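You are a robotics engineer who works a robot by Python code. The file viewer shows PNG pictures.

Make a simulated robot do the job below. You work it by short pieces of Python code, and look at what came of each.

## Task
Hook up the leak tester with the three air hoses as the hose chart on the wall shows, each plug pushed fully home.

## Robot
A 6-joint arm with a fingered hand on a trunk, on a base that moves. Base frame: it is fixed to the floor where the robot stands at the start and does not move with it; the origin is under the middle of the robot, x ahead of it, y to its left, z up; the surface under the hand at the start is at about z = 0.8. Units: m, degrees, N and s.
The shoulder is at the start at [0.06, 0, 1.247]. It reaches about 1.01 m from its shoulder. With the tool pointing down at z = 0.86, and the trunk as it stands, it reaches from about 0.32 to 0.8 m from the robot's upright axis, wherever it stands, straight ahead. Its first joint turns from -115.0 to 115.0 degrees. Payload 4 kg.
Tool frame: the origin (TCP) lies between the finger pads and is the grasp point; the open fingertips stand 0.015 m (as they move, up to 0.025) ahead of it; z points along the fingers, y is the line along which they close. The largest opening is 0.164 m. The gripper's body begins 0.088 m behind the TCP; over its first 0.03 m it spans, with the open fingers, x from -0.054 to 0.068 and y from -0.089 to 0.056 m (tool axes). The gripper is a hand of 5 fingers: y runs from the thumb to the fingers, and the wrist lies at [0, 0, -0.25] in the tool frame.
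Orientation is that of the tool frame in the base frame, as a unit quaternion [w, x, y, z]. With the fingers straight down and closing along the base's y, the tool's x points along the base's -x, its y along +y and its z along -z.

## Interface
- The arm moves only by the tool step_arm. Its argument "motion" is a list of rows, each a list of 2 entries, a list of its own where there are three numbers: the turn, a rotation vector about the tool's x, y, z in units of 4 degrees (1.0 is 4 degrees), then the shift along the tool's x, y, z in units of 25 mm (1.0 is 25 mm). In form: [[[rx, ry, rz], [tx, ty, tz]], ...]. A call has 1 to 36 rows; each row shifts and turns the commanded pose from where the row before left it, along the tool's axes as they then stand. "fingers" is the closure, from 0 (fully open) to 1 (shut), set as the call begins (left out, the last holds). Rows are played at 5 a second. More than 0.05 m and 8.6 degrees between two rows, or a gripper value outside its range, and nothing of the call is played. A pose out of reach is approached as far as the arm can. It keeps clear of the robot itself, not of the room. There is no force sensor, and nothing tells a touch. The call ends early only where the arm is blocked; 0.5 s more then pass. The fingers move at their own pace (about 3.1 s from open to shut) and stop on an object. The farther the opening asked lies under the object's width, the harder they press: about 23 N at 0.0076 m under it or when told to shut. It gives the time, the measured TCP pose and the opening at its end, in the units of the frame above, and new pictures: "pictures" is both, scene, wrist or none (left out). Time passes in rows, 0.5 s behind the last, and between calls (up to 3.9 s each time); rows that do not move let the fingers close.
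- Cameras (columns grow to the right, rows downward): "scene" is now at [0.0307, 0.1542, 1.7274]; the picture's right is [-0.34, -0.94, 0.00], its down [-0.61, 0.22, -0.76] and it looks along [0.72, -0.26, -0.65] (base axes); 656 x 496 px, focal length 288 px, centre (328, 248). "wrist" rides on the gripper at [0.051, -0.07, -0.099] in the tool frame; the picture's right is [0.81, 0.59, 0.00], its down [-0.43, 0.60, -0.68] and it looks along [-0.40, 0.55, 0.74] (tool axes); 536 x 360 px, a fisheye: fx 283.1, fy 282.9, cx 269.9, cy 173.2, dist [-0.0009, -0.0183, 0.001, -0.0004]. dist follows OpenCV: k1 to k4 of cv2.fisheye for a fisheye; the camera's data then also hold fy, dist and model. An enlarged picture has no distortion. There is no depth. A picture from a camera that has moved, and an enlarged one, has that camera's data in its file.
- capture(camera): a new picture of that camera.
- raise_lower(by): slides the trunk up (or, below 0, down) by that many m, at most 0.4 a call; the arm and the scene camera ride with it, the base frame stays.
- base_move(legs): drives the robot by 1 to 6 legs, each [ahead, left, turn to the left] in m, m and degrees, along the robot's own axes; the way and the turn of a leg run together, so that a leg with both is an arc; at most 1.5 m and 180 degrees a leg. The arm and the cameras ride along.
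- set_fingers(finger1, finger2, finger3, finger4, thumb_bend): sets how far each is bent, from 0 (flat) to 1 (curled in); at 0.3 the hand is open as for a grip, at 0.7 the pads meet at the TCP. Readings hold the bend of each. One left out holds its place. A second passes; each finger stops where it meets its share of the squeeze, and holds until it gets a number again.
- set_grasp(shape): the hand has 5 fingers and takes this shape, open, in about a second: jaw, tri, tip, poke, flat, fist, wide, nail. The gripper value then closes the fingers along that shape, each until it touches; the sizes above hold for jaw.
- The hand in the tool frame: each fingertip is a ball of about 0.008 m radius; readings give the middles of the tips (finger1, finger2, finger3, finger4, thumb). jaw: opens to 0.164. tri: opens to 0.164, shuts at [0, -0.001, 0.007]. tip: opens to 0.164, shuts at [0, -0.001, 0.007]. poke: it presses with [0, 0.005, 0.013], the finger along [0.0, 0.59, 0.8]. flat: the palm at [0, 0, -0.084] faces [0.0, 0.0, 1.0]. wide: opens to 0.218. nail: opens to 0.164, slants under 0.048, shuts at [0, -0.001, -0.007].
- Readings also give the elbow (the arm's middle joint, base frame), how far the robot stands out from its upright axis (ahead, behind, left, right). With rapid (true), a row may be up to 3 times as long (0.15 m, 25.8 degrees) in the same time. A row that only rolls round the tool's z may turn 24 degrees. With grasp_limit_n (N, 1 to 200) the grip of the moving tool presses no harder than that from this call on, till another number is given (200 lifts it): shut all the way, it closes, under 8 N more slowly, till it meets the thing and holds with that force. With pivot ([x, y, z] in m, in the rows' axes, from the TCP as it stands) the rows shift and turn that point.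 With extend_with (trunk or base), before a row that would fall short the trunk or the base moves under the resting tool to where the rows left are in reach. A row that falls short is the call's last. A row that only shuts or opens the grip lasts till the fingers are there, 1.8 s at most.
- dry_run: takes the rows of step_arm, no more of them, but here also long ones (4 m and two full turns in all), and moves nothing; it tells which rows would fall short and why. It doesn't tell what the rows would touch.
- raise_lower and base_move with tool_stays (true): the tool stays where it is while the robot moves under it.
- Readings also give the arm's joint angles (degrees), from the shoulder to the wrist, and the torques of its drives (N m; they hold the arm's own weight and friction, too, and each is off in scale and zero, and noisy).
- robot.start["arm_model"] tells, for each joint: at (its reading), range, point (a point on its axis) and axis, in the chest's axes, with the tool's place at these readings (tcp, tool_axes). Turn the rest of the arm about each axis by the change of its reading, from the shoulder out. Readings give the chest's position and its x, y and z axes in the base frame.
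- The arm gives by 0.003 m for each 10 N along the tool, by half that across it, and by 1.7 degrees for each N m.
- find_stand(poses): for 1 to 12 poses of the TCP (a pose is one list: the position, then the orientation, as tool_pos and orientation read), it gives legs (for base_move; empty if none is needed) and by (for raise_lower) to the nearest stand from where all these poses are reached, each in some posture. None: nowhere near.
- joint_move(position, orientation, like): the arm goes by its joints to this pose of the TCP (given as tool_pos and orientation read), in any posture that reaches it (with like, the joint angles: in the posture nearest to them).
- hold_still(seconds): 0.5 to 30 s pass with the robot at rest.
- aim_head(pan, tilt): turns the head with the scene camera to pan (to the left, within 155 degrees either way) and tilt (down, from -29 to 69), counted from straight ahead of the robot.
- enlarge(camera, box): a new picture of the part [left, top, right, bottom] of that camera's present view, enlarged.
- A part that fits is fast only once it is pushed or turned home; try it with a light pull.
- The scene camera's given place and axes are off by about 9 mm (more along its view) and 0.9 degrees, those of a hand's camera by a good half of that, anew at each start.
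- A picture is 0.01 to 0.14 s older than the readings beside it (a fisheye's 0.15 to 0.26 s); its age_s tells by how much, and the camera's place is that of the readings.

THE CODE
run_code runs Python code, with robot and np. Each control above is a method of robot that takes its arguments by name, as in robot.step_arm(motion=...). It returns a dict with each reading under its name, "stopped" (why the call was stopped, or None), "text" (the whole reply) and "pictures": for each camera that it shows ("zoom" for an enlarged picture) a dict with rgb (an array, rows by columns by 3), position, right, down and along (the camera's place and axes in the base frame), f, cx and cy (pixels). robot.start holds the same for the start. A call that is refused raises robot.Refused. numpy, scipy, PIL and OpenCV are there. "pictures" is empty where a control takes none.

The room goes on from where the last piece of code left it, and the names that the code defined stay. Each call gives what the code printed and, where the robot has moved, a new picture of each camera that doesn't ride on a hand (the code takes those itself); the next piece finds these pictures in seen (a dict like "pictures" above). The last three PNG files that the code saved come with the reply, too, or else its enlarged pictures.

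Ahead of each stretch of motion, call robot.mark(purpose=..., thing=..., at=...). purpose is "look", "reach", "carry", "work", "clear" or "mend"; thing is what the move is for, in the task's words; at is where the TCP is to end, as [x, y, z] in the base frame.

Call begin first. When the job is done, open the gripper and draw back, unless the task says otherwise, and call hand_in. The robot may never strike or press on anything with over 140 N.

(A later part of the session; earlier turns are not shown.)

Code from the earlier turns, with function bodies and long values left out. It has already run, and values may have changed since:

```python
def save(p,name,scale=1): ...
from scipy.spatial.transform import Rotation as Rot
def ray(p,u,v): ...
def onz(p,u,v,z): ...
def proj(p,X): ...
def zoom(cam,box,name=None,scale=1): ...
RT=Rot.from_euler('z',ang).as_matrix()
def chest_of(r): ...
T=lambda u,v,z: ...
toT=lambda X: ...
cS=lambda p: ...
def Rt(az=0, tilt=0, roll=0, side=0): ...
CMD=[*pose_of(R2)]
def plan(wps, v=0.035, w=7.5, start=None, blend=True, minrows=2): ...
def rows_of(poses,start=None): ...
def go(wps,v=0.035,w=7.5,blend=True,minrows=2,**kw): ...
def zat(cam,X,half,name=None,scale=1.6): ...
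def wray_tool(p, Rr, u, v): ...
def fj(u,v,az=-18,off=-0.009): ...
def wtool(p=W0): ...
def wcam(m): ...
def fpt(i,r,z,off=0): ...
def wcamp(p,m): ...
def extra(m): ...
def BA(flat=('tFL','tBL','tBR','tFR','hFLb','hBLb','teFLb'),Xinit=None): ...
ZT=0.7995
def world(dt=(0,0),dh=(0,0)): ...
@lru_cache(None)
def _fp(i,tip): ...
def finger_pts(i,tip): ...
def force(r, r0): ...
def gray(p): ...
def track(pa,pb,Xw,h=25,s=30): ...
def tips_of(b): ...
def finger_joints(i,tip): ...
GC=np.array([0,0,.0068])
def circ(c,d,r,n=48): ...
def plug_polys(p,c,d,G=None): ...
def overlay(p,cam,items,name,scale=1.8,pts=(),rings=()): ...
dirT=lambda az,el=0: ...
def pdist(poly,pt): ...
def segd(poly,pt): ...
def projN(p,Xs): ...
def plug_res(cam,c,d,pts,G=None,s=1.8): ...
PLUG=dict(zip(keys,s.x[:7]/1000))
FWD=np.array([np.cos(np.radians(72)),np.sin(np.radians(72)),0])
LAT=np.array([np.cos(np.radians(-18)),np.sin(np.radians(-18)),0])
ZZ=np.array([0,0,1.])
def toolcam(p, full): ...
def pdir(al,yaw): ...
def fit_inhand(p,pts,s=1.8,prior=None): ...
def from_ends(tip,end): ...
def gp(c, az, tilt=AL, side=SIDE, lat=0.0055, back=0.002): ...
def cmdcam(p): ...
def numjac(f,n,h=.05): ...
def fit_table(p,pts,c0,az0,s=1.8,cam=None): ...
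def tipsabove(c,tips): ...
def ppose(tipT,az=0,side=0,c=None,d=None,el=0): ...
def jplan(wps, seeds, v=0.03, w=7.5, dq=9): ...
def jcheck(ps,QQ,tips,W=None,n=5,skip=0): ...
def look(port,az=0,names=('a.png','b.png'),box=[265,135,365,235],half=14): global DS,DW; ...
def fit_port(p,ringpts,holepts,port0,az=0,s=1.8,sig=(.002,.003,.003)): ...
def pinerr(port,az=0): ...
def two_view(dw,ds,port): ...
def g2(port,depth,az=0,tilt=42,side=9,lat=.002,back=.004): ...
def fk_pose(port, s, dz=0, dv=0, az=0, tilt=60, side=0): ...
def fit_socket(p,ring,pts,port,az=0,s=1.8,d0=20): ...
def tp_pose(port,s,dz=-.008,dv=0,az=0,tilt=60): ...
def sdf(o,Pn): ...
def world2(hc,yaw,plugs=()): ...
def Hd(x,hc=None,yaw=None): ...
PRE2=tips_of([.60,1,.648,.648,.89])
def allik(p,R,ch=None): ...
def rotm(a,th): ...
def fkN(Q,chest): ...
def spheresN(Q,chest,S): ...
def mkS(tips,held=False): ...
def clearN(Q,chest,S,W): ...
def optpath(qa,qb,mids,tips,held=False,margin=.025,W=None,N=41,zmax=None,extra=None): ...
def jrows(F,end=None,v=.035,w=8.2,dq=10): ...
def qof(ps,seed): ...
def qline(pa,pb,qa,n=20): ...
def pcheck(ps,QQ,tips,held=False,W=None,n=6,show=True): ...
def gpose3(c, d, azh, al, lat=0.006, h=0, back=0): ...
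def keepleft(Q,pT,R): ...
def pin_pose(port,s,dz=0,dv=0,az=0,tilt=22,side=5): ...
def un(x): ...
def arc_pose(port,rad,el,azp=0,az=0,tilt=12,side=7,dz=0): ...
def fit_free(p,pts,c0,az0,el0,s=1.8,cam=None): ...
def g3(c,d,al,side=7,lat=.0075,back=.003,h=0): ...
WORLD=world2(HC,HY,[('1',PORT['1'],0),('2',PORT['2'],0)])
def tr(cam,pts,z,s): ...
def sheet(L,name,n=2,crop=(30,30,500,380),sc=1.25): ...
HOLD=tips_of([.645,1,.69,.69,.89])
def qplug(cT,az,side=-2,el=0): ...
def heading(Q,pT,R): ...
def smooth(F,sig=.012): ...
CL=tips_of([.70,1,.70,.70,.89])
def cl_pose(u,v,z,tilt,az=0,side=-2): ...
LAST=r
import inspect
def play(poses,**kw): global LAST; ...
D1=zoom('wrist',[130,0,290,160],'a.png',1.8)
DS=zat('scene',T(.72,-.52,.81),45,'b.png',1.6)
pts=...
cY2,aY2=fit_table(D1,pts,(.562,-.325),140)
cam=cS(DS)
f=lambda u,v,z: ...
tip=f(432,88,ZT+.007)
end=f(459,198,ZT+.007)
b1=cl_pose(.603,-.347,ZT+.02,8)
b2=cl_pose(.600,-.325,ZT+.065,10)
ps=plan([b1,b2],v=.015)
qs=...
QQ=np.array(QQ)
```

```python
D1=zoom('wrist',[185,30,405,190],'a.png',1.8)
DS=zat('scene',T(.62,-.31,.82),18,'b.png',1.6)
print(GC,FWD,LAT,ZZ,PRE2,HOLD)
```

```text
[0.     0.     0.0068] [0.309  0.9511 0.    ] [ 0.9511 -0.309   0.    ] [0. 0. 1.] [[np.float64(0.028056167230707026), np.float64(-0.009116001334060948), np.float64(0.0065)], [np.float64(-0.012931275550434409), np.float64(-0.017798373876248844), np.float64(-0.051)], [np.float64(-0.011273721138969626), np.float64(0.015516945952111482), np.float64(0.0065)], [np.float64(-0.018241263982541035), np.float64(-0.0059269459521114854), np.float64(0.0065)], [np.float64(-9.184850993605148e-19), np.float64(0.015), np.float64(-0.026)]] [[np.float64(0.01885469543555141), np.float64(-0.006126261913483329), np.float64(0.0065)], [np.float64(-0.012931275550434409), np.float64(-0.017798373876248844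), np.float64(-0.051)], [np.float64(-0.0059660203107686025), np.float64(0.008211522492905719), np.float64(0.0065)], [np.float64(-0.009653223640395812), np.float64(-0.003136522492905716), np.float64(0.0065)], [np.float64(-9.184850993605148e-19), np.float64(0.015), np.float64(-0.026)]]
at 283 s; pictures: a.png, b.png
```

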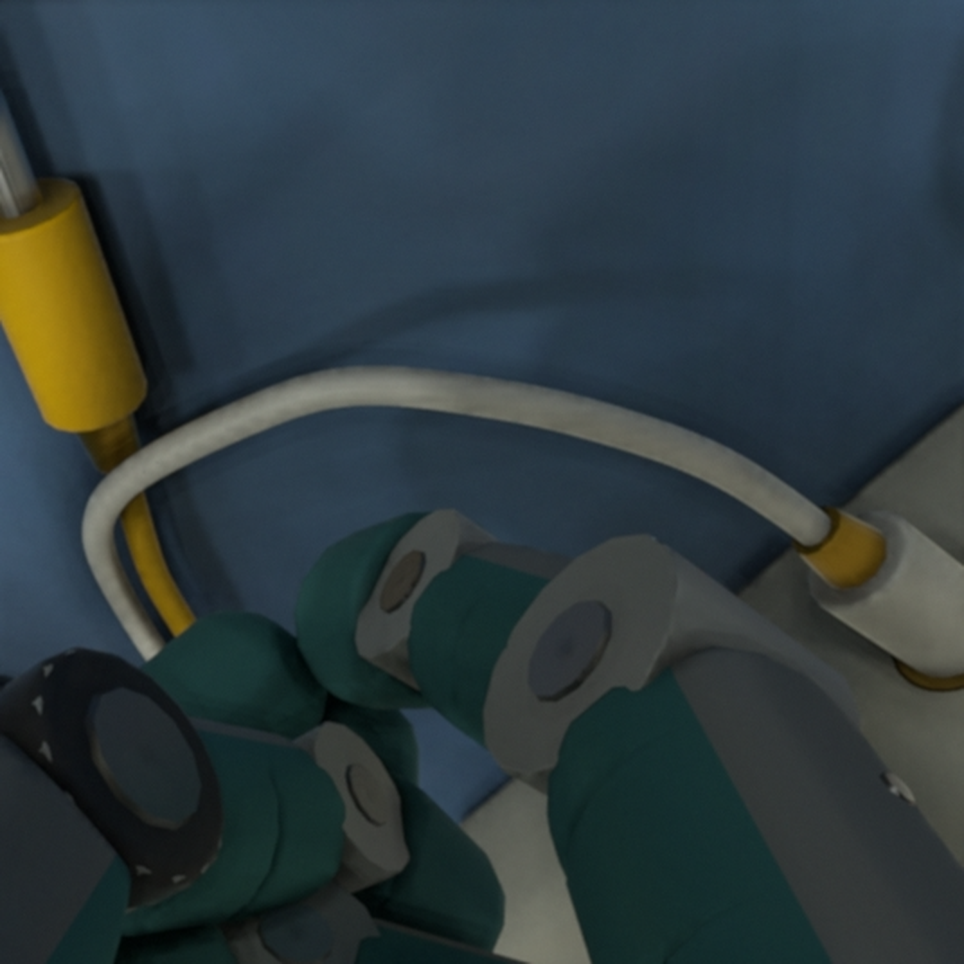

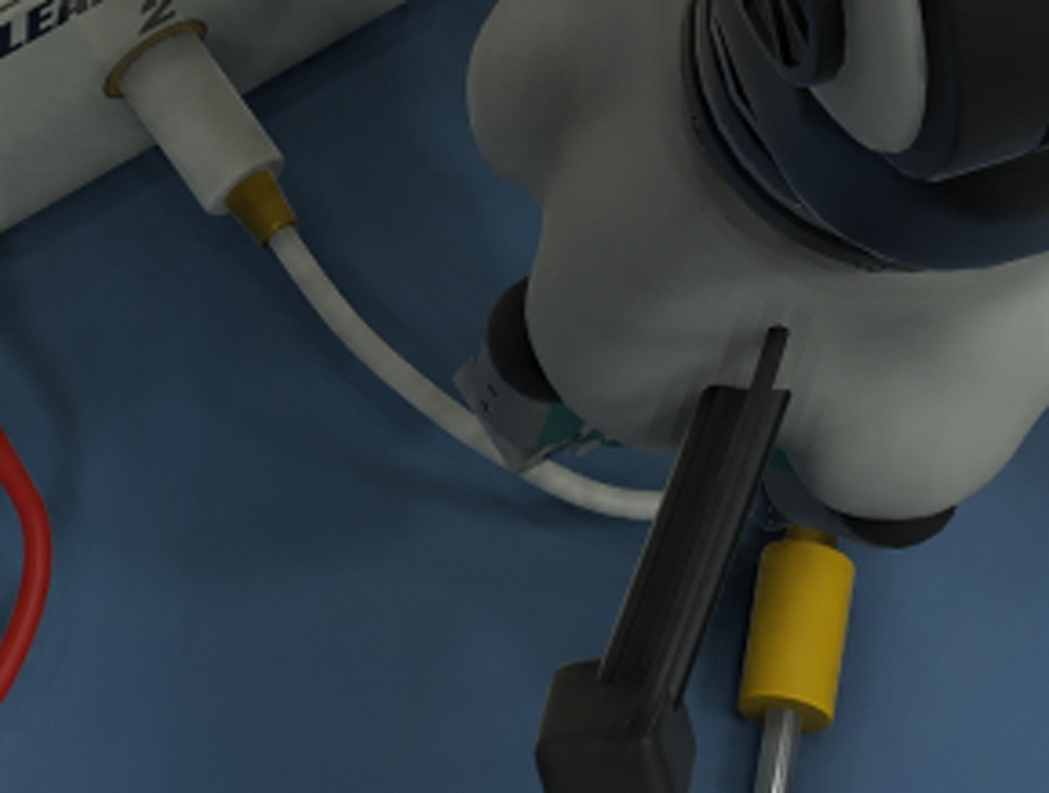

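```python
cw=cmdcam(D1); cs=cS(DS)
wp_=np.array([(818,530),(770,497),(710,462),(640,433),(560,410),(470,394),(380,385),(320,392),(250,417),(180,448),(120,487),(98,530),(110,580),(150,645)],float)
sp_=np.array([(282,238),(312,280),(350,328),(400,375),(460,422),(540,475),(600,498),(655,506)],float)
def curve3d(cw,wp,sw,cs,sp,ss):
    out=[]; poly=(sp+.5)/ss-.5
    for u,v in (wp+.5)/sw-.5:
        o,d=ray(cw,u,v); best=None
        for z in np.arange(ZT,ZT+.06,.0003):
            X=o+d*(z-o[2])/d[2]; q=proj(cs,X)
            a=poly[:-1];b=poly[1:];t=np.clip(((q-a)*(b-a)).sum(1)/((b-a)**2).sum(1),0,1); e=np.linalg.norm(a+(b-a)*t[:,None]-q,axis=1).min()
            if best is None or e<best[0]: best=(e,toT(X))
        out.append(np.r_[best[1],best[0]])
    return np.array(out)
print(curve3d(cw,wp_,1.8,cs,sp_,1.6).round(4))
for z in(.803,.807): print([toT(onz(cw,*((p_+.5)/1.8-.5),z)).round(3).tolist() for p_ in wp_[-5:]])
print([toT(onz(cw,*((np.array(p_)+.5)/1.8-.5),.802)).round(3).tolist() for p_ in [(135,520),(152,570),(182,625)]])
```

```text
[[  0.6375  -0.2783   0.8592   0.1244]
 [  0.6351  -0.2803   0.8523   1.3871]
 [  0.6414  -0.286    0.8328   0.8851]
 [  0.6348  -0.2903   0.8256   0.0249]
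 [  0.6225  -0.2941   0.8253   0.0549]
 [  0.6097  -0.2988   0.8262   0.0414]
 [  0.6008  -0.306    0.8217   0.0398]
 [  0.5956  -0.3123   0.8193   0.0452]
 [  0.5859  -0.316    0.8289  18.1788]
 [  0.5704  -0.3077   0.8592  47.3329]
 [  0.5675  -0.3148   0.8592  70.8697]
 [  0.5681  -0.3207   0.8592  84.9643]
 [  0.5721  -0.326    0.8592  92.8103]
 [  0.5804  -0.3324   0.8592 106.0253]]
[[0.589, -0.339, 0.803], [0.585, -0.351, 0.803], [0.586, -0.36, 0.803], [0.592, -0.369, 0.803], [0.605, -0.379, 0.803]]
[[0.588, -0.337, 0.807], [0.584, -0.348, 0.807], [0.584, -0.357, 0.807], [0.591, -0.366, 0.807], [0.604, -0.376, 0.807]]
[[0.59, -0.356, 0.802], [0.598, -0.364, 0.802], [0.609, -0.372, 0.802]]
at 283 s; pictures: none, as the robot has not moved
```

```python
def chain(ps,seed=None):
    qs=np.array(LAST['joint angles'] if seed is None else seed); QQ=[]
    for p_ in ps: qs=qof(p_,qs); QQ.append(qs)
    return np.array(QQ)
def eye(u,v,z,az,tilt=10,side=0,lat=0):
    R=Rt(az=az,tilt=tilt,side=side,roll=108); return (T(u,v,z)-R@(GC+LAT*lat),R)
e0=eye(.609,-.301,.845,28,12,0,.004); e1=eye(.610,-.301,.8115,30,12,0,.004)
ps=plan([e0,e1],v=.018); QQ=chain(ps); print(QQ.round(0)); pcheck(ps,QQ,PRE2)
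E=[eye(.603,-.27,.845,28,10,3),eye(.585,-.20,.89,25,8,6),eye(.555,-.12,.94,22,6,8),eye(.525,-.05,.97,20,5,8)]
ps2=plan(E,v=.025,start=e1); QQ2=chain(ps2,QQ[-1]); print(QQ2.round(0))
S=mkS(CL,False); D=clearN(QQ2,chest_of(LAST),S,WORLD)[0]; print((D.min((1,2))*1000).round(0))
for e in E:
    p_=toT(e[0]); print(np.linalg.norm(p_-[.659,-.281,.838]).round(3),np.linalg.norm(p_-[.633,-.40,.802]).round(3))
```

```text
[[-15.  58.   0. 125. -12. -13.   5.]
 [-14.  58.   0. 124. -18. -13.   6.]
 [-14.  59.   0. 123. -27. -13.   7.]
 [-13.  60.   0. 122. -36. -13.   9.]
 [-13.  62.   0. 120. -45. -13.  11.]
 [-13.  64.   0. 119. -45. -14.   9.]
 [-13.  66.   0. 117. -44. -14.   7.]
 [-13.  67.   0. 116. -44. -14.   7.]]
8 rows [('f4/table', (2, 7)), ('fore/bar', (29, 7)), ('f3/plug2', (30, 7)), ('fore/postL', (32, 7)), ('f4/head', (34, 2)), ('f3/tlow', (41, 7))]
qmin [-15.  58.   0. 116. -45. -14.   5.] qmax [-13.  67.   0. 125. -12. -13.  11.]
[[0.6, -0.323, 0.87], [0.607, -0.31, 0.857], [0.611, -0.305, 0.823]]
every row is in reach
[[-14.  66.   0. 117. -44. -14.   8.]
 [-15.  64.   0. 119. -47. -13.  14.]
 [-18.  61.   0. 121. -53. -12.  23.]
 [-20.  59.   0. 124. -54. -12.  27.]
 [-23.  56.   0. 126. -55. -11.  33.]
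 [-26.  54.   0. 129. -58. -11.  39.]
 [-29.  52.   0. 131. -59. -11.  44.]
 [-33.  49.   0. 133. -60. -11.  49.]
 [-36.  47.   0. 135. -61. -11.  54.]
 [-39.  44.   0. 137. -64. -11.  61.]
 [-43.  42.   0. 139. -65. -10.  67.]
 [-47.  40.   0. 140. -64. -10.  71.]
 [-52.  38.   0. 141. -64. -10.  76.]
 [-55.  37.   0. 142. -65.  -9.  81.]
 [-56.  36.   0. 142. -66.  -9.  83.]]
[  8.  20.  35.  49.  60.  70.  86.  99. 111. 124. 134. 143. 152. 140.
 134.]
0.059 0.142
0.124 0.226
0.22 0.324
0.3 0.405
at 283 s; pictures: scene
```

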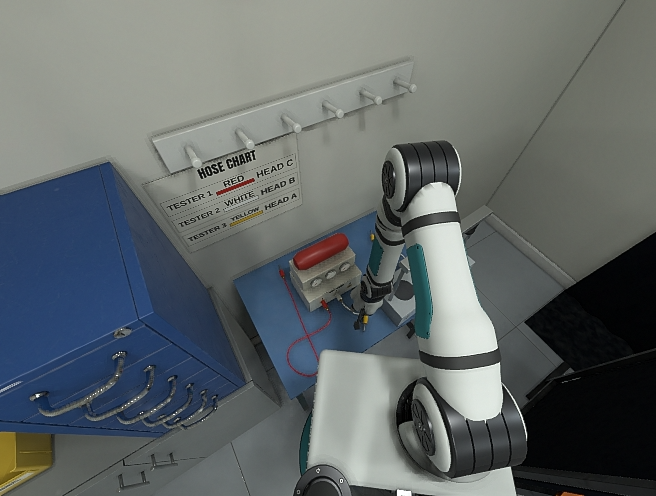

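```python
robot.mark(purpose='reach',thing='white hose',at=eye(.610,-.301,.8125,30,10,0,.004)[0].tolist())
LAST=robot.set_fingers(finger1=.60,finger3=.648,finger4=.648)
e1=eye(.610,-.301,.8125,30,10,0,.004)
r=go([e0,e1],v=.018,pictures='wrist'); save(r['pictures']['wrist'],'w.png',2)
D1=zoom('wrist',[205,85,365,245],'a.png',1.8)
```

```text
t 285.8 stop None T [ 0.6129 -0.3063  0.818 ] err(mm,T) [ 1.9 -1.3 -1.2] rot [ 0.   0.1 -0.1] w 0.0302 q [-14.1, 66.5, 0.0, 115.8, -44.5, -11.7, 8.8] tau [0.99, -20.63, 1.92, -1.5, 0.08, 0.05, -0.25]
at 286 s; pictures: scene, w.png, a.png
```

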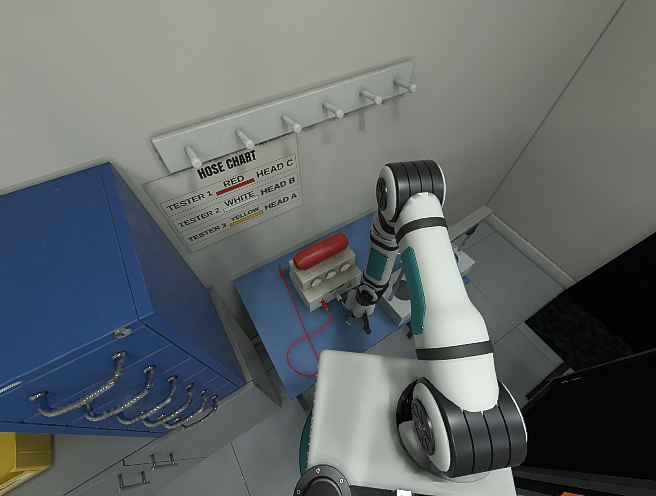

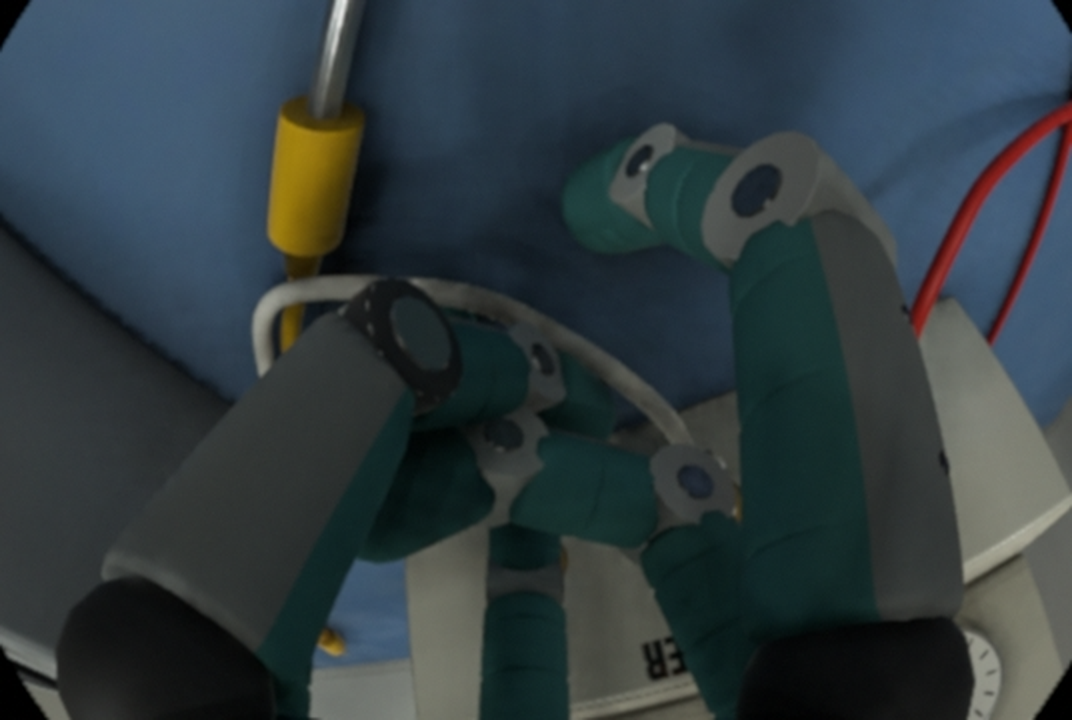

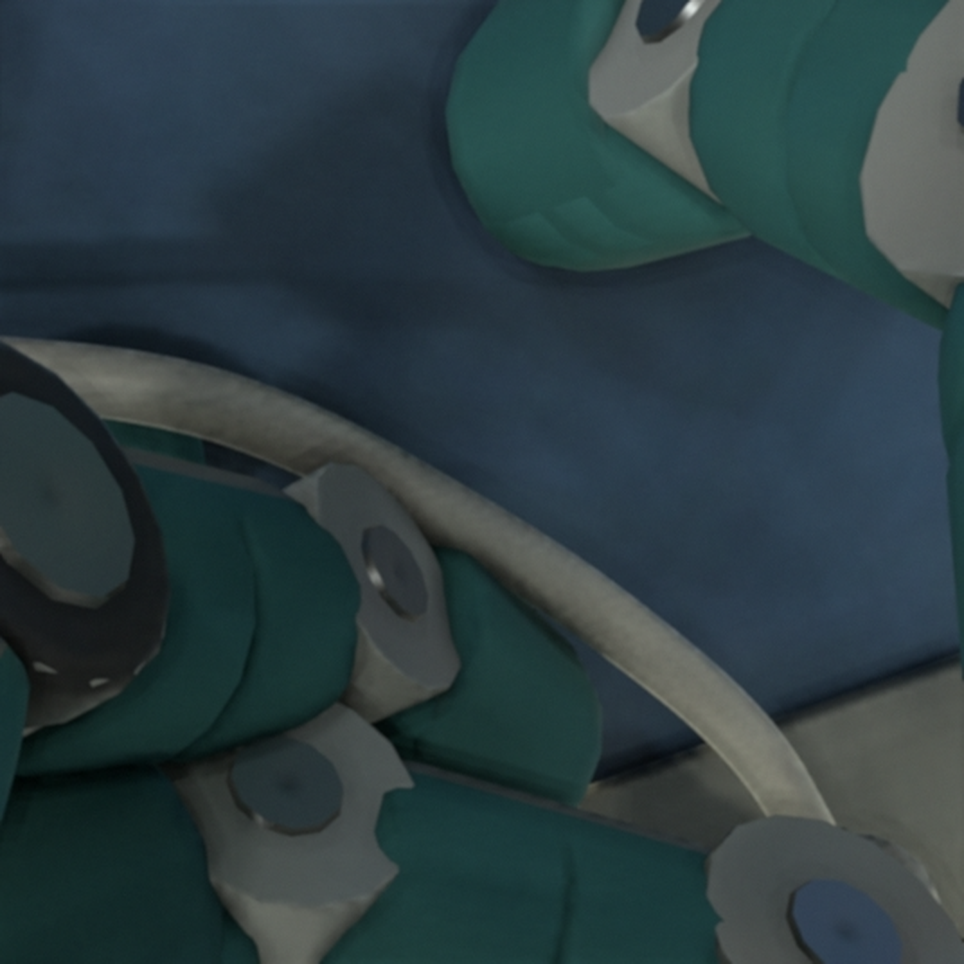

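```python
LAST=robot.set_fingers(finger1=.71,finger3=.71,finger4=.71); print(LAST['bend'],LAST['fingertips'])
D1=zoom('wrist',[205,85,365,245],'a.png',1.8)
robot.mark(purpose='work',thing='white hose: draw its free end out from behind the test head',at=E[-1][0].tolist())
r=go([E[0],eye(.594,-.235,.868,26,9,5)],v=.015,pictures='wrist'); save(r['pictures']['wrist'],'w.png',2); print(r['bend'])
zat('scene',T(.68,-.45,.81),60,'s.png',1.6)
```

```text
[0.7, 1.0, 0.7, 0.7, 0.87] [[0.0083, -0.0026, 0.0067], [-0.0138, -0.017, -0.0508], [-0.0036, 0.0083, 0.0059], [-0.0076, -0.0042, 0.0058], [0.0, 0.0185, -0.0193]]
t 289.4 stop None T [ 0.597  -0.2375  0.8742] err(mm,T) [ 3.7 -1.5 -0.5] rot [-0.4 -0.2 -0.3] w 0.0186 q [-22.3, 56.7, 0.0, 125.7, -56.6, -11.3, 33.6] tau [0.51, -18.06, 1.98, 0.98, -0.27, -0.33, -0.26]
[0.71, 1.0, 0.64, 0.7, 0.87]
at 289 s; pictures: scene, a.png, w.png, s.png
```

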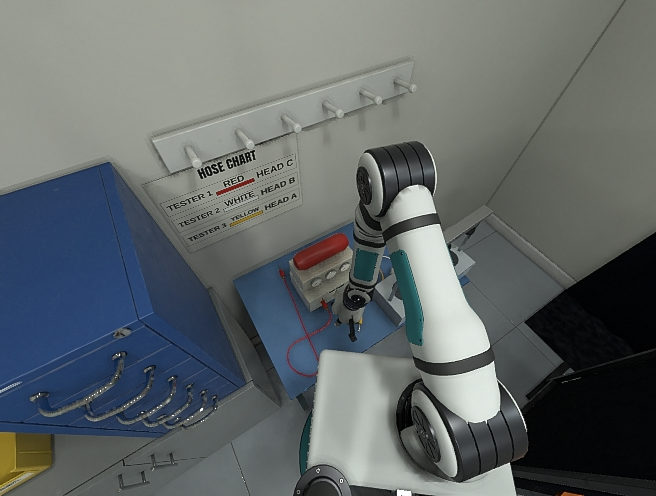

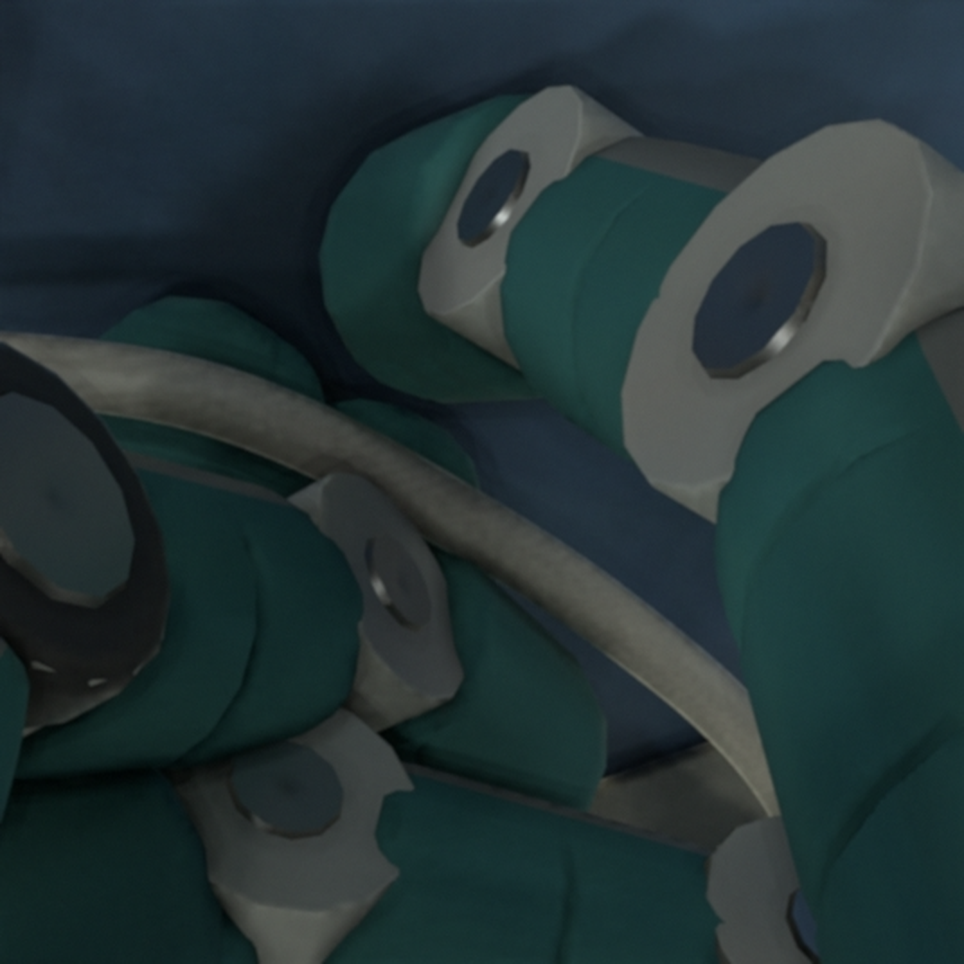

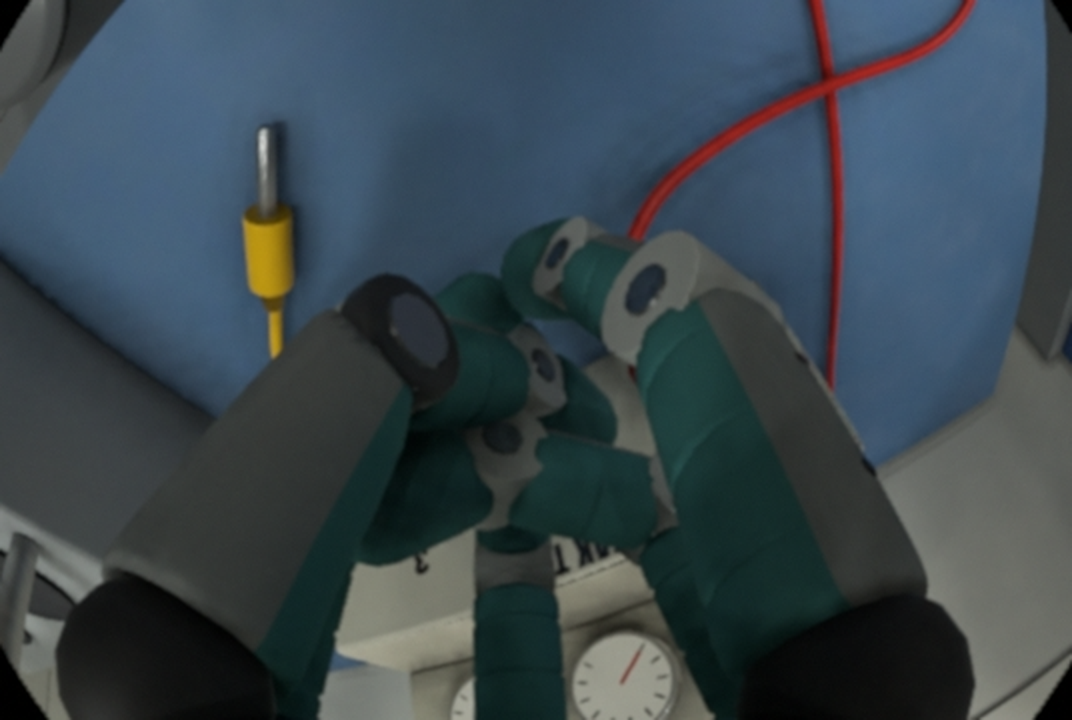

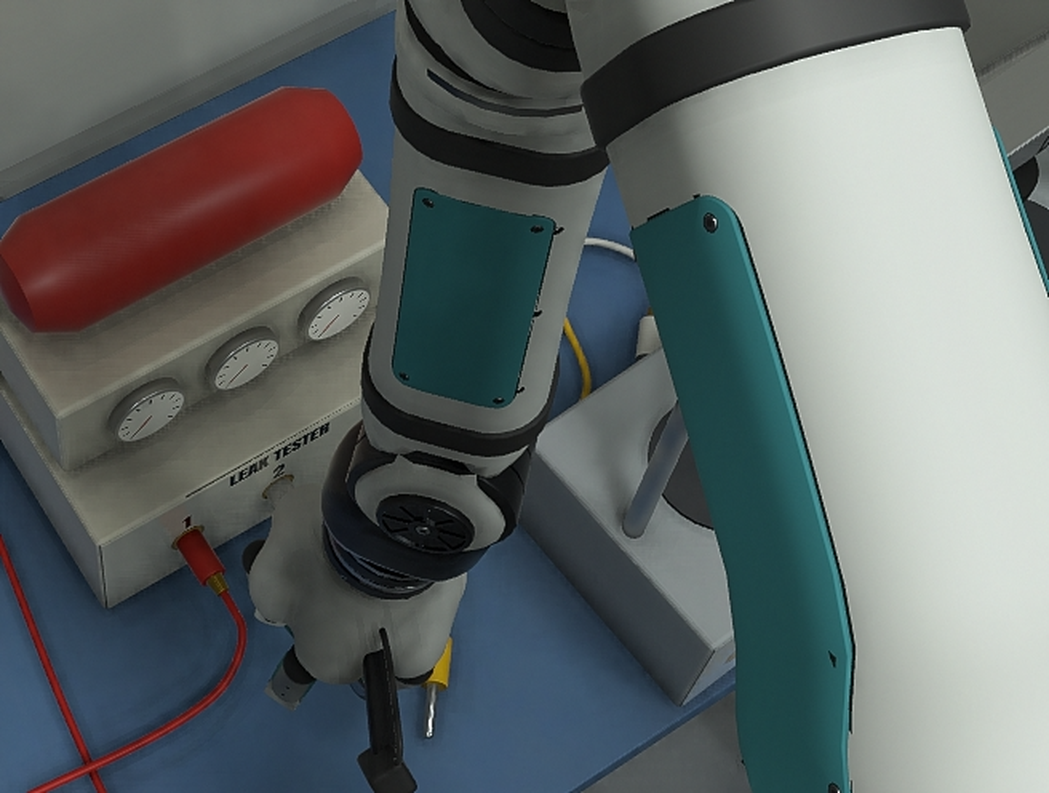

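```python
print(force(LAST,{'joint torques':[1.5,-19.8,2.0,-1.9,.06,0,-.22]}),LAST['fingertips'])
D1=zoom('wrist',[170,120,370,320],'a.png',1.8)
DS=zat('scene',T(.70,-.53,.81),25,'b.png',1.6)
DS2=zat('scene',T(.65,-.28,.84),22,'c.png',1.6)
```

```text
[-3.2  4.7  1.6] [[0.0061, -0.0018, 0.0064], [-0.0143, -0.0172, -0.0514], [-0.0124, 0.0108, 0.0104], [-0.0076, -0.0017, 0.0062], [-0.0004, 0.0182, -0.0205]]
at 289 s; pictures: a.png, b.png, c.png
```

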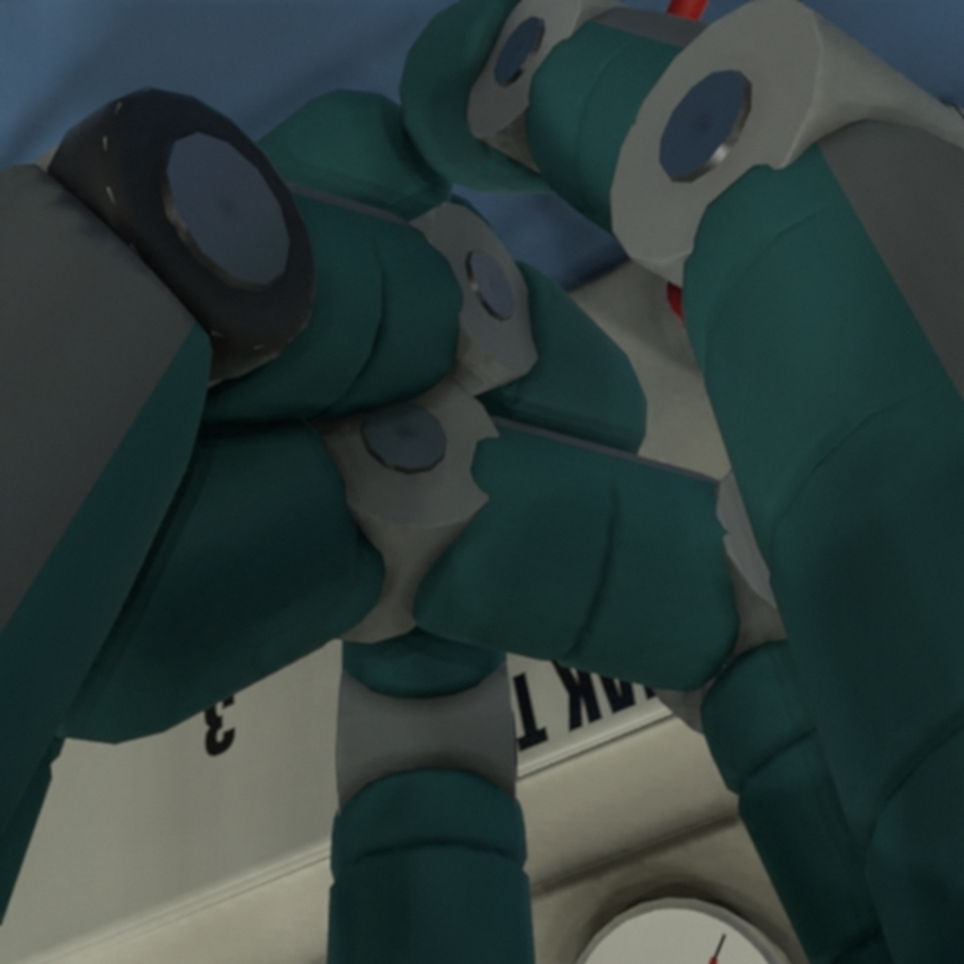

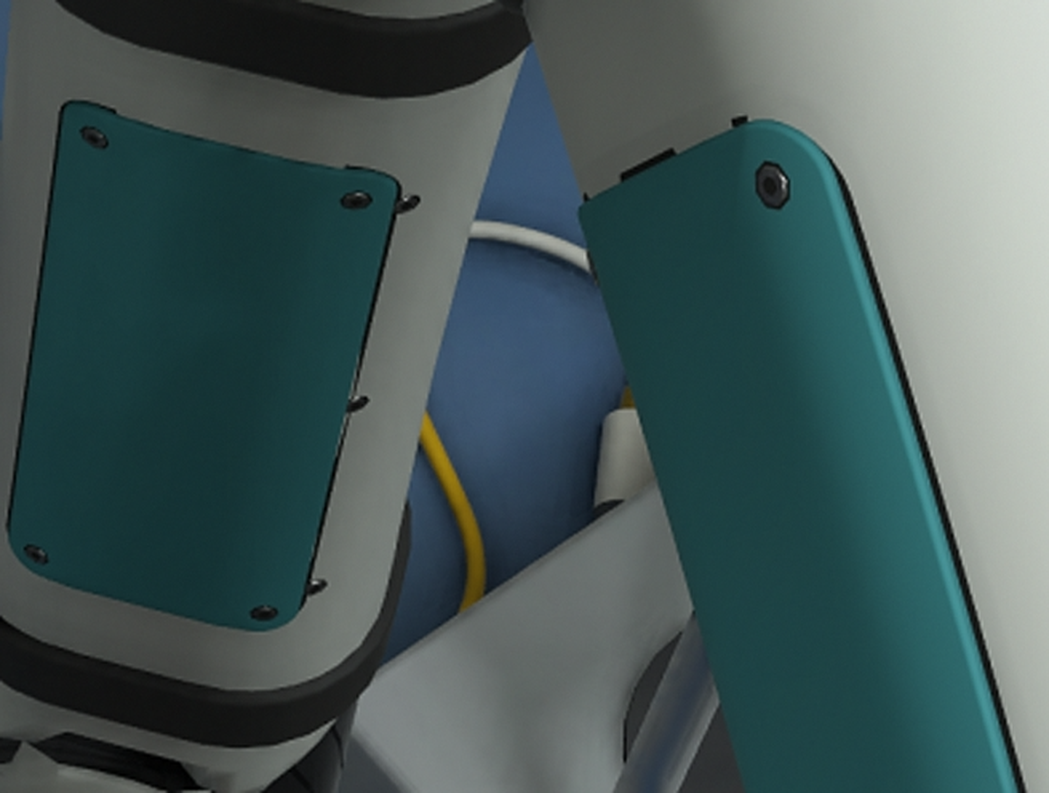

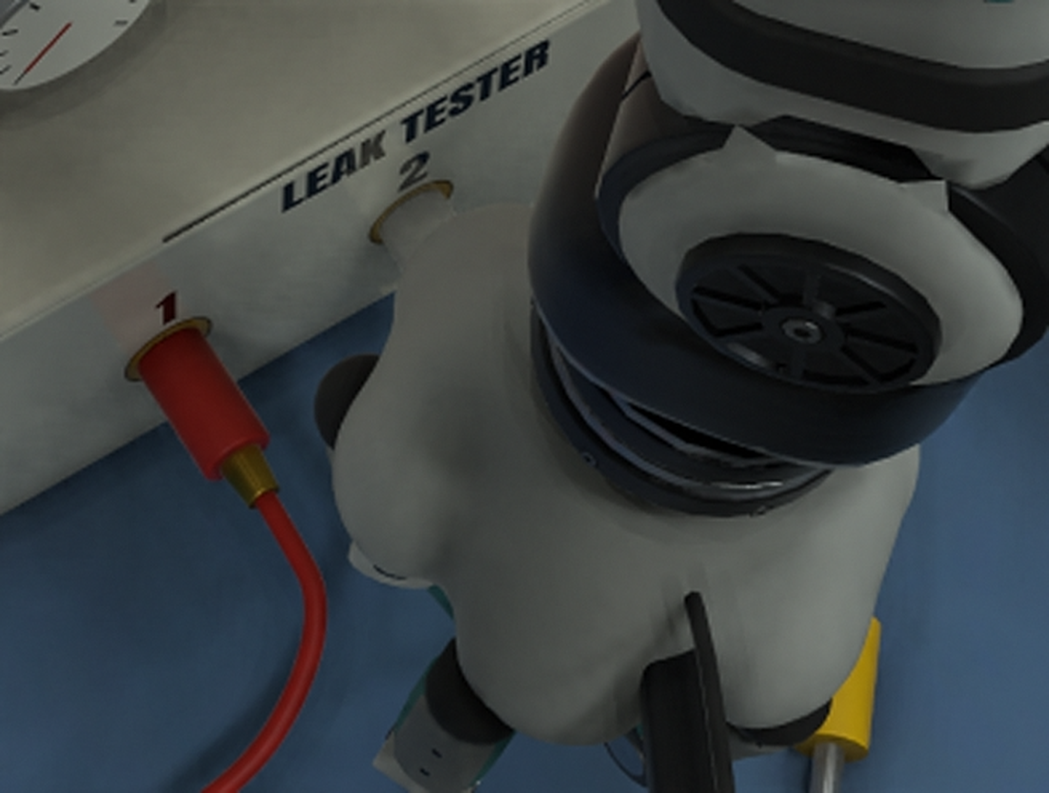

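```python
r=go([eye(.592,-.195,.875,24,8,12)],v=.008,w=3,pictures='wrist'); save(r['pictures']['wrist'],'w.png',2); print(r['bend'],force(LAST,{'joint torques':[1.5,-19.8,2.0,-1.9,.06,0,-.22]}))
DS=zat('scene',T(.68,-.43,.81),50,'s.png',1.6)
```

```text
t 291.3 stop None T [ 0.5972 -0.201   0.8803] err(mm,T) [ 5.5 -4.3 -1.3] rot [-0.4  0.  -0.8] w 0.018 q [-24.9, 56.3, 0.0, 124.5, -88.0, -14.0, 70.5] tau [-3.38, -17.93, 2.06, 4.38, -0.72, -2.9, -0.38]
[0.71, 1.0, 0.6, 0.69, 0.89] [-7.6 12.7  8.1]
at 291 s; pictures: scene, w.png, s.png
```

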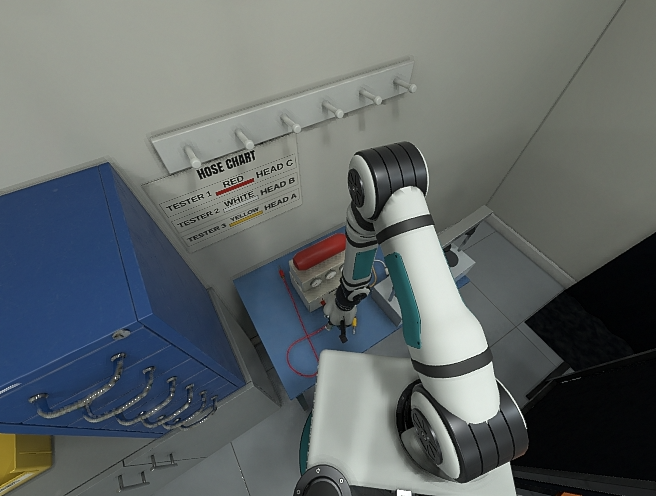

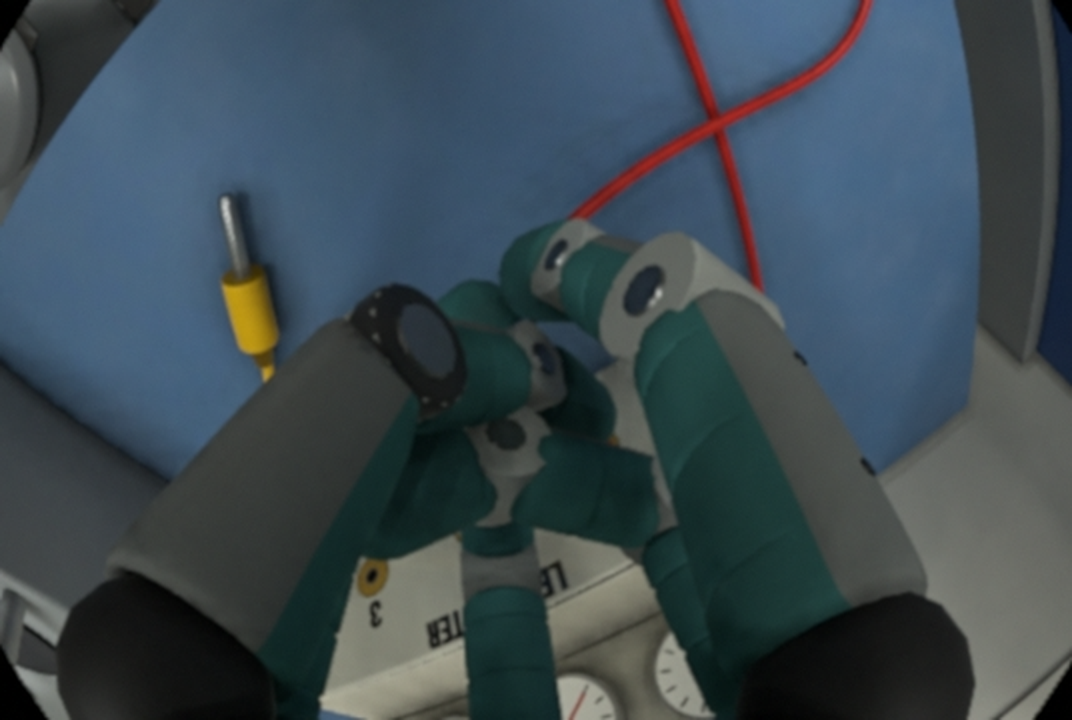

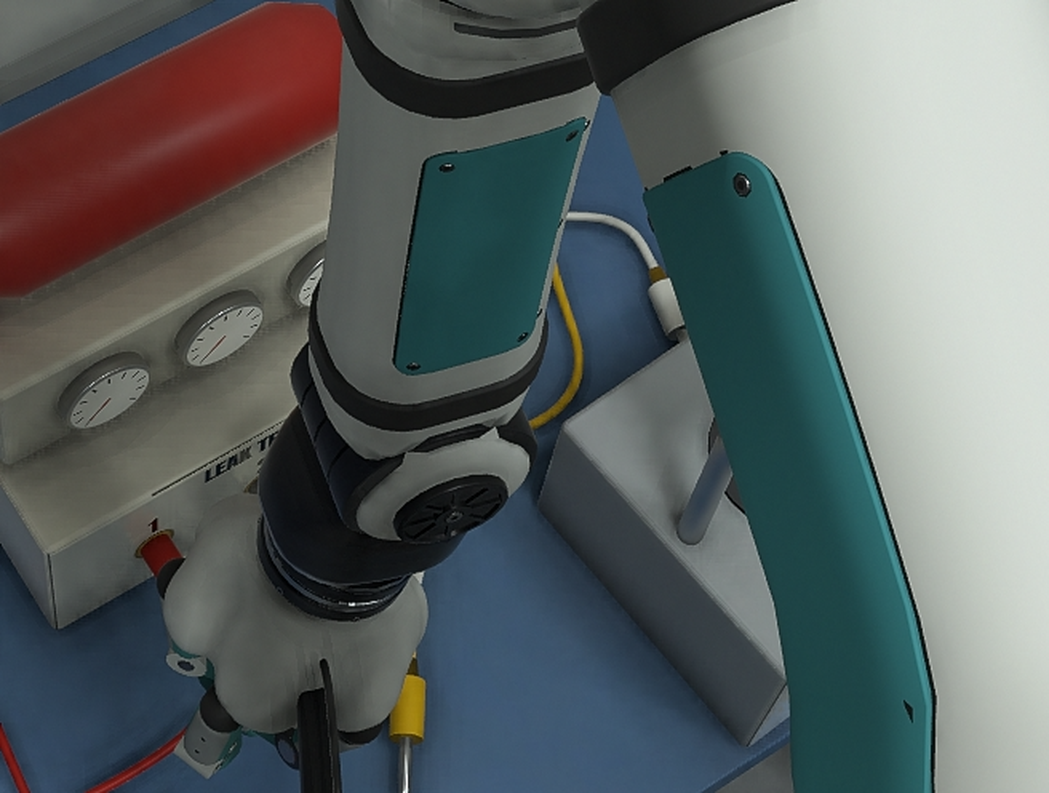

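```python
AN=np.array([.659,-.281,.838])
RUN=[eye(.606,-.245,.872,30,7,8),eye(.635,-.32,.905,52,0,0),eye(.675,-.41,.93,60,0,0),eye(.72,-.50,.96,62,0,0),eye(.742,-.55,.99,62,0,0)]
for e in RUN: print(np.linalg.norm(toT(e[0])-AN).round(3),allik(*e))
```

```text
0.075 [array([ -21.,   57.,    0.,  121., -105.,  -11.,   77.]), array([ -21.,   57.,    0.,  121.,   75.,   11., -103.])]
0.087 [array([-18.,  52.,   0., 117.,  -0.,  10., -53.])]
0.163 [array([-10.,  52.,   0., 106.,   0.,  21., -70.])]
0.261 [array([ -4.,  56.,   0.,  90.,   0.,  34., -78.])]
0.323 [array([ -1.,  58.,   0.,  80.,   0.,  42., -80.])]
at 291 s; pictures: none, as the robot has not moved
```

```python
qa=np.array(LAST['joint angles']); qa=qof(tuple(CMD),qa)
qR0=qof(RUN[0],qa); qR1=qof(RUN[1],[-18,52,0,117,0,10,-53]); qR2=qof(RUN[2],qR1); qR3=qof(RUN[3],qR2); qR4=qof(RUN[4],qR3)
def keepnear(Q,pT,R): return np.maximum(np.linalg.norm(pT-AN,axis=1)-.09,0)*300
F1=optpath(qR0,qR1,[(2*qR0+qR1)/3,(qR0+2*qR1)/3],CL,margin=.02,extra=keepnear)
F=smooth(np.r_[qline(tuple(CMD),RUN[0],qa),F1,qline(RUN[1],RUN[2],qR1)],.008)
ps,QQ=jrows(F,RUN[2],v=.018,w=6,dq=12); ok=pcheck(ps,QQ,CL); print(QQ.round(0)); print([np.linalg.norm(toT(p_[0])-AN).round(3) for p_ in ps])
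```

```text
21 rows [('cam/postL', (-8, 19)), ('cam/padA', (17, 20)), ('f3/tup', (27, 19)), ('f3/gauges', (32, 17)), ('f3/tlow', (36, 18)), ('f1/head', (41, 17))]
qmin [ -25.   52.    0.  106. -101.  -14.  -70.] qmax [-10.  56.   0. 125.   0.  21.  74.]
[[0.593, -0.201, 0.881], [0.607, -0.248, 0.88], [0.613, -0.269, 0.887], [0.621, -0.29, 0.896], [0.629, -0.311, 0.906], [0.647, -0.347, 0.919], [0.668, -0.394, 0.932]]
every row is in reach
[[ -25.   56.    0.  125.  -89.  -14.   70.]
 [ -23.   56.    0.  124.  -93.  -13.   71.]
 [ -22.   56.    0.  123.  -99.  -12.   74.]
 [ -21.   56.    0.  122. -101.  -10.   72.]
 [ -21.   56.    0.  122.  -92.   -9.   60.]
 [ -21.   55.    0.  123.  -82.   -7.   48.]
 [ -21.   55.    0.  123.  -71.   -5.   37.]
 [ -22.   54.    0.  123.  -61.   -3.   25.]
 [ -22.   54.    0.  123.  -51.   -1.   13.]
 [ -22.   53.    0.  122.  -41.    1.    1.]
 [ -22.   53.    0.  122.  -32.    3.  -11.]
 [ -21.   53.    0.  120.  -22.    5.  -23.]
 [ -20.   52.    0.  119.  -13.    7.  -35.]
 [ -19.   52.    0.  118.   -5.    9.  -47.]
 [ -17.   52.    0.  116.   -0.   12.  -55.]
 [ -16.   52.    0.  115.    0.   14.  -58.]
 [ -14.   52.    0.  113.    0.   15.  -61.]
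 [ -13.   52.    0.  111.    0.   17.  -64.]
 [ -11.   52.    0.  108.    0.   19.  -67.]
 [ -10.   52.    0.  107.    0.   21.  -69.]
 [ -10.   52.    0.  106.    0.   21.  -70.]]
[np.float64(0.112), np.float64(0.101), np.float64(0.087), np.float64(0.074), np.float64(0.071), np.float64(0.069), np.float64(0.068), np.float64(0.068), np.float64(0.068), np.float64(0.07), np.float64(0.072), np.float64(0.076), np.float64(0.08), np.float64(0.085), np.float64(0.093), np.float64(0.105), np.float64(0.118), np.float64(0.132), np.float64(0.148), np.float64(0.159), np.float64(0.163)]
at 291 s; pictures: scene
```

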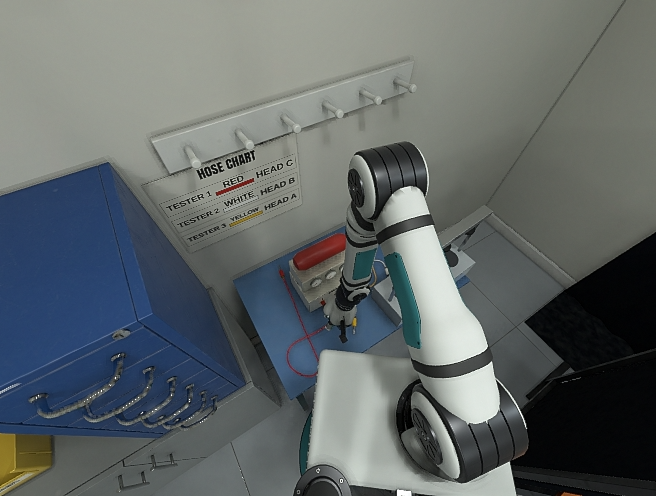

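```python
def eye2(u,v,z,az,lean=0,leanv=0):
    # lean>0: wrist toward +u ; leanv>0: wrist toward +v
    R=RT@Rot.from_euler('yx',[lean,-leanv],degrees=True).as_matrix()@RT.T@Rt(az=az,roll=108); return (T(u,v,z)-R@GC,R)
RUN=[eye(.606,-.245,.872,30,7,8),eye2(.645,-.32,.91,45,5),eye2(.686,-.40,.935,50,10),eye2(.722,-.50,.96,58,5),eye2(.742,-.55,.99,62,0)]
qR1=qof(RUN[1],[-18,52,0,117,0,10,-53]); qR2=qof(RUN[2],qR1); qR3=qof(RUN[3],qR2); qR4=qof(RUN[4],qR3)
F1=optpath(qR0,qR1,[(2*qR0+qR1)/3,(qR0+2*qR1)/3],CL,margin=.02,extra=keepnear)
F=smooth(np.r_[qline(tuple(CMD),RUN[0],qa),F1,qline(RUN[1],RUN[2],qR1)],.008)
ps,QQ=jrows(F,RUN[2],v=.018,w=6,dq=14); ok=pcheck(ps,QQ,CL); print(QQ[::2].round(0))
F2=smooth(np.r_[qline(RUN[2],RUN[3],qR2),qline(RUN[3],RUN[4],qR3)],.008)
ps2,QQ2=jrows(F2,RUN[4],v=.018,w=6,dq=14)
S=mkS(CL,False); D=clearN(QQ2,chest_of(LAST),S,WORLD)[0]; print((D.min((1,2))*1000).round(0))
```

```text
19 rows [('f3/tup', (10, 17)), ('palm/tank', (12, 18)), ('f3/gauges', (19, 15)), ('cam/postL', (31, 17)), ('f3/tlow', (34, 15)), ('cam/bar', (39, 18))]
qmin [ -25.   53.    0.   97. -102.  -14.  -50.] qmax [-14.  56.   0. 125.  -5.  36.  74.]
[[0.593, -0.201, 0.881], [0.606, -0.246, 0.879], [0.618, -0.273, 0.889], [0.632, -0.298, 0.903], [0.649, -0.327, 0.919], [0.672, -0.371, 0.933], [0.687, -0.4, 0.942]]
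every row is in reach
[[-25.  56.   0. 125. -88. -14.  70.]
 [-22.  56.   0. 123. -99. -12.  74.]
 [-21.  56.   0. 122. -91.  -8.  61.]
 [-23.  54.   0. 123. -67.  -2.  35.]
 [-24.  53.   0. 121. -43.   4.   8.]
 [-23.  53.   0. 117. -21.  12. -18.]
 [-19.  53.   0. 111.  -5.  21. -41.]
 [-17.  54.   0. 106.  -6.  27. -45.]
 [-15.  55.   0. 100.  -6.  33. -49.]
 [-14.  56.   0.  97.  -7.  36. -50.]]
[13. 13. 17. 20. 17. 18. 24. 33. 39. 39. 37. 36.]
at 291 s; pictures: scene
```

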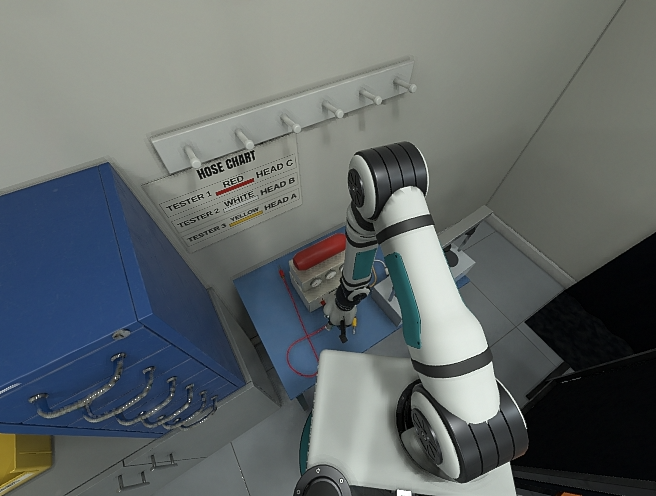

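```python
RUN[2]=eye2(.681,-.40,.935,50,8); qR2=qof(RUN[2],qR1)
F=smooth(np.r_[qline(tuple(CMD),RUN[0],qa),F1,qline(RUN[1],RUN[2],qR1)],.008)
ps,QQ=jrows(F,RUN[2],v=.018,w=6,dq=14); ok=pcheck(ps,QQ,CL,show=False)
if ok:
    robot.mark(purpose='work',thing='white hose: run the fingers along it toward its free plug',at=RUN[4][0].tolist())
    r=play(ps,pictures='wrist'); save(r['pictures']['wrist'],'w.png',2); print(r['bend'])
    DS=zat('scene',T(.66,-.38,.85),55,'s.png',1.6)
```

```text
18 rows [('f3/tup', (15, 16)), ('palm/tank', (20, 17)), ('f3/gauges', (22, 14)), ('cam/postL', (22, 17)), ('f3/tlow', (35, 14)), ('cam/bar', (37, 17))]
qmin [ -25.   53.    0.  100. -101.  -14.  -51.] qmax [-13.  56.   0. 125.  -5.  33.  74.]
would fall short: row 8 (row 8: the arm can't take that pose from this posture; short by 0.006 m and 2.0 degrees; another posture of the arm reaches the last pose; with extend_with the robot looks for a place from which the rows are in reach)
at 291 s; pictures: scene
```

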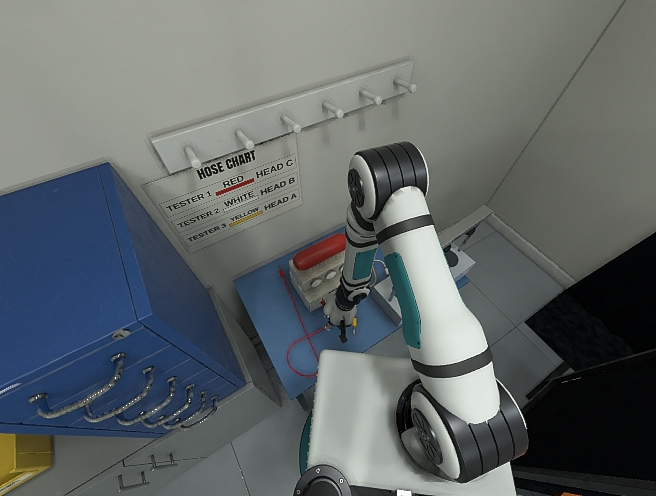

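```python
def tryrows(F,end,opts):
    for v_,w_,dq_ in opts:
        ps,QQ=jrows(F,end,v=v_,w=w_,dq=dq_)
        if robot.dry_run(motion=rows_of(ps[:36]))['text'].startswith('every'): return ps,QQ
    return None,None
ps,QQ=tryrows(F,RUN[2],[(.018,6,13),(.018,6,12),(.017,6,11),(.016,6,10),(.016,6,8)])
if ps and pcheck(ps,QQ,CL,show=False):
    robot.mark(purpose='work',thing='white hose: run the fingers along it toward its free plug',at=RUN[4][0].tolist())
    r=play(ps,pictures='wrist'); save(r['pictures']['wrist'],'w.png',2); print(r['bend'])
    DS=zat('scene',T(.66,-.38,.85),55,'s.png',1.6)
```

```text
19 rows [('f3/tup', (15, 17)), ('palm/tank', (20, 18)), ('f3/gauges', (22, 15)), ('cam/postL', (22, 18)), ('f3/tlow', (35, 15)), ('cam/bar', (37, 18))]
qmin [ -25.   53.    0.  100. -102.  -14.  -51.] qmax [-13.  56.   0. 125.  -5.  33.  74.]
every row is in reach
t 295.7 stop None T [ 0.6815 -0.401   0.941 ] err(mm,T) [-0.4 -1.  -0.7] rot [ 0.2 -0.2 -0.3] w 0.0242 q [-12.8, 55.0, 0.0, 99.5, -5.5, 32.8, -51.8] tau [2.75, -26.02, 2.07, -8.35, -0.39, -0.01, -0.26]
[0.65, 1.0, 0.69, 0.71, 0.89]
at 296 s; pictures: scene, w.png, s.png
```

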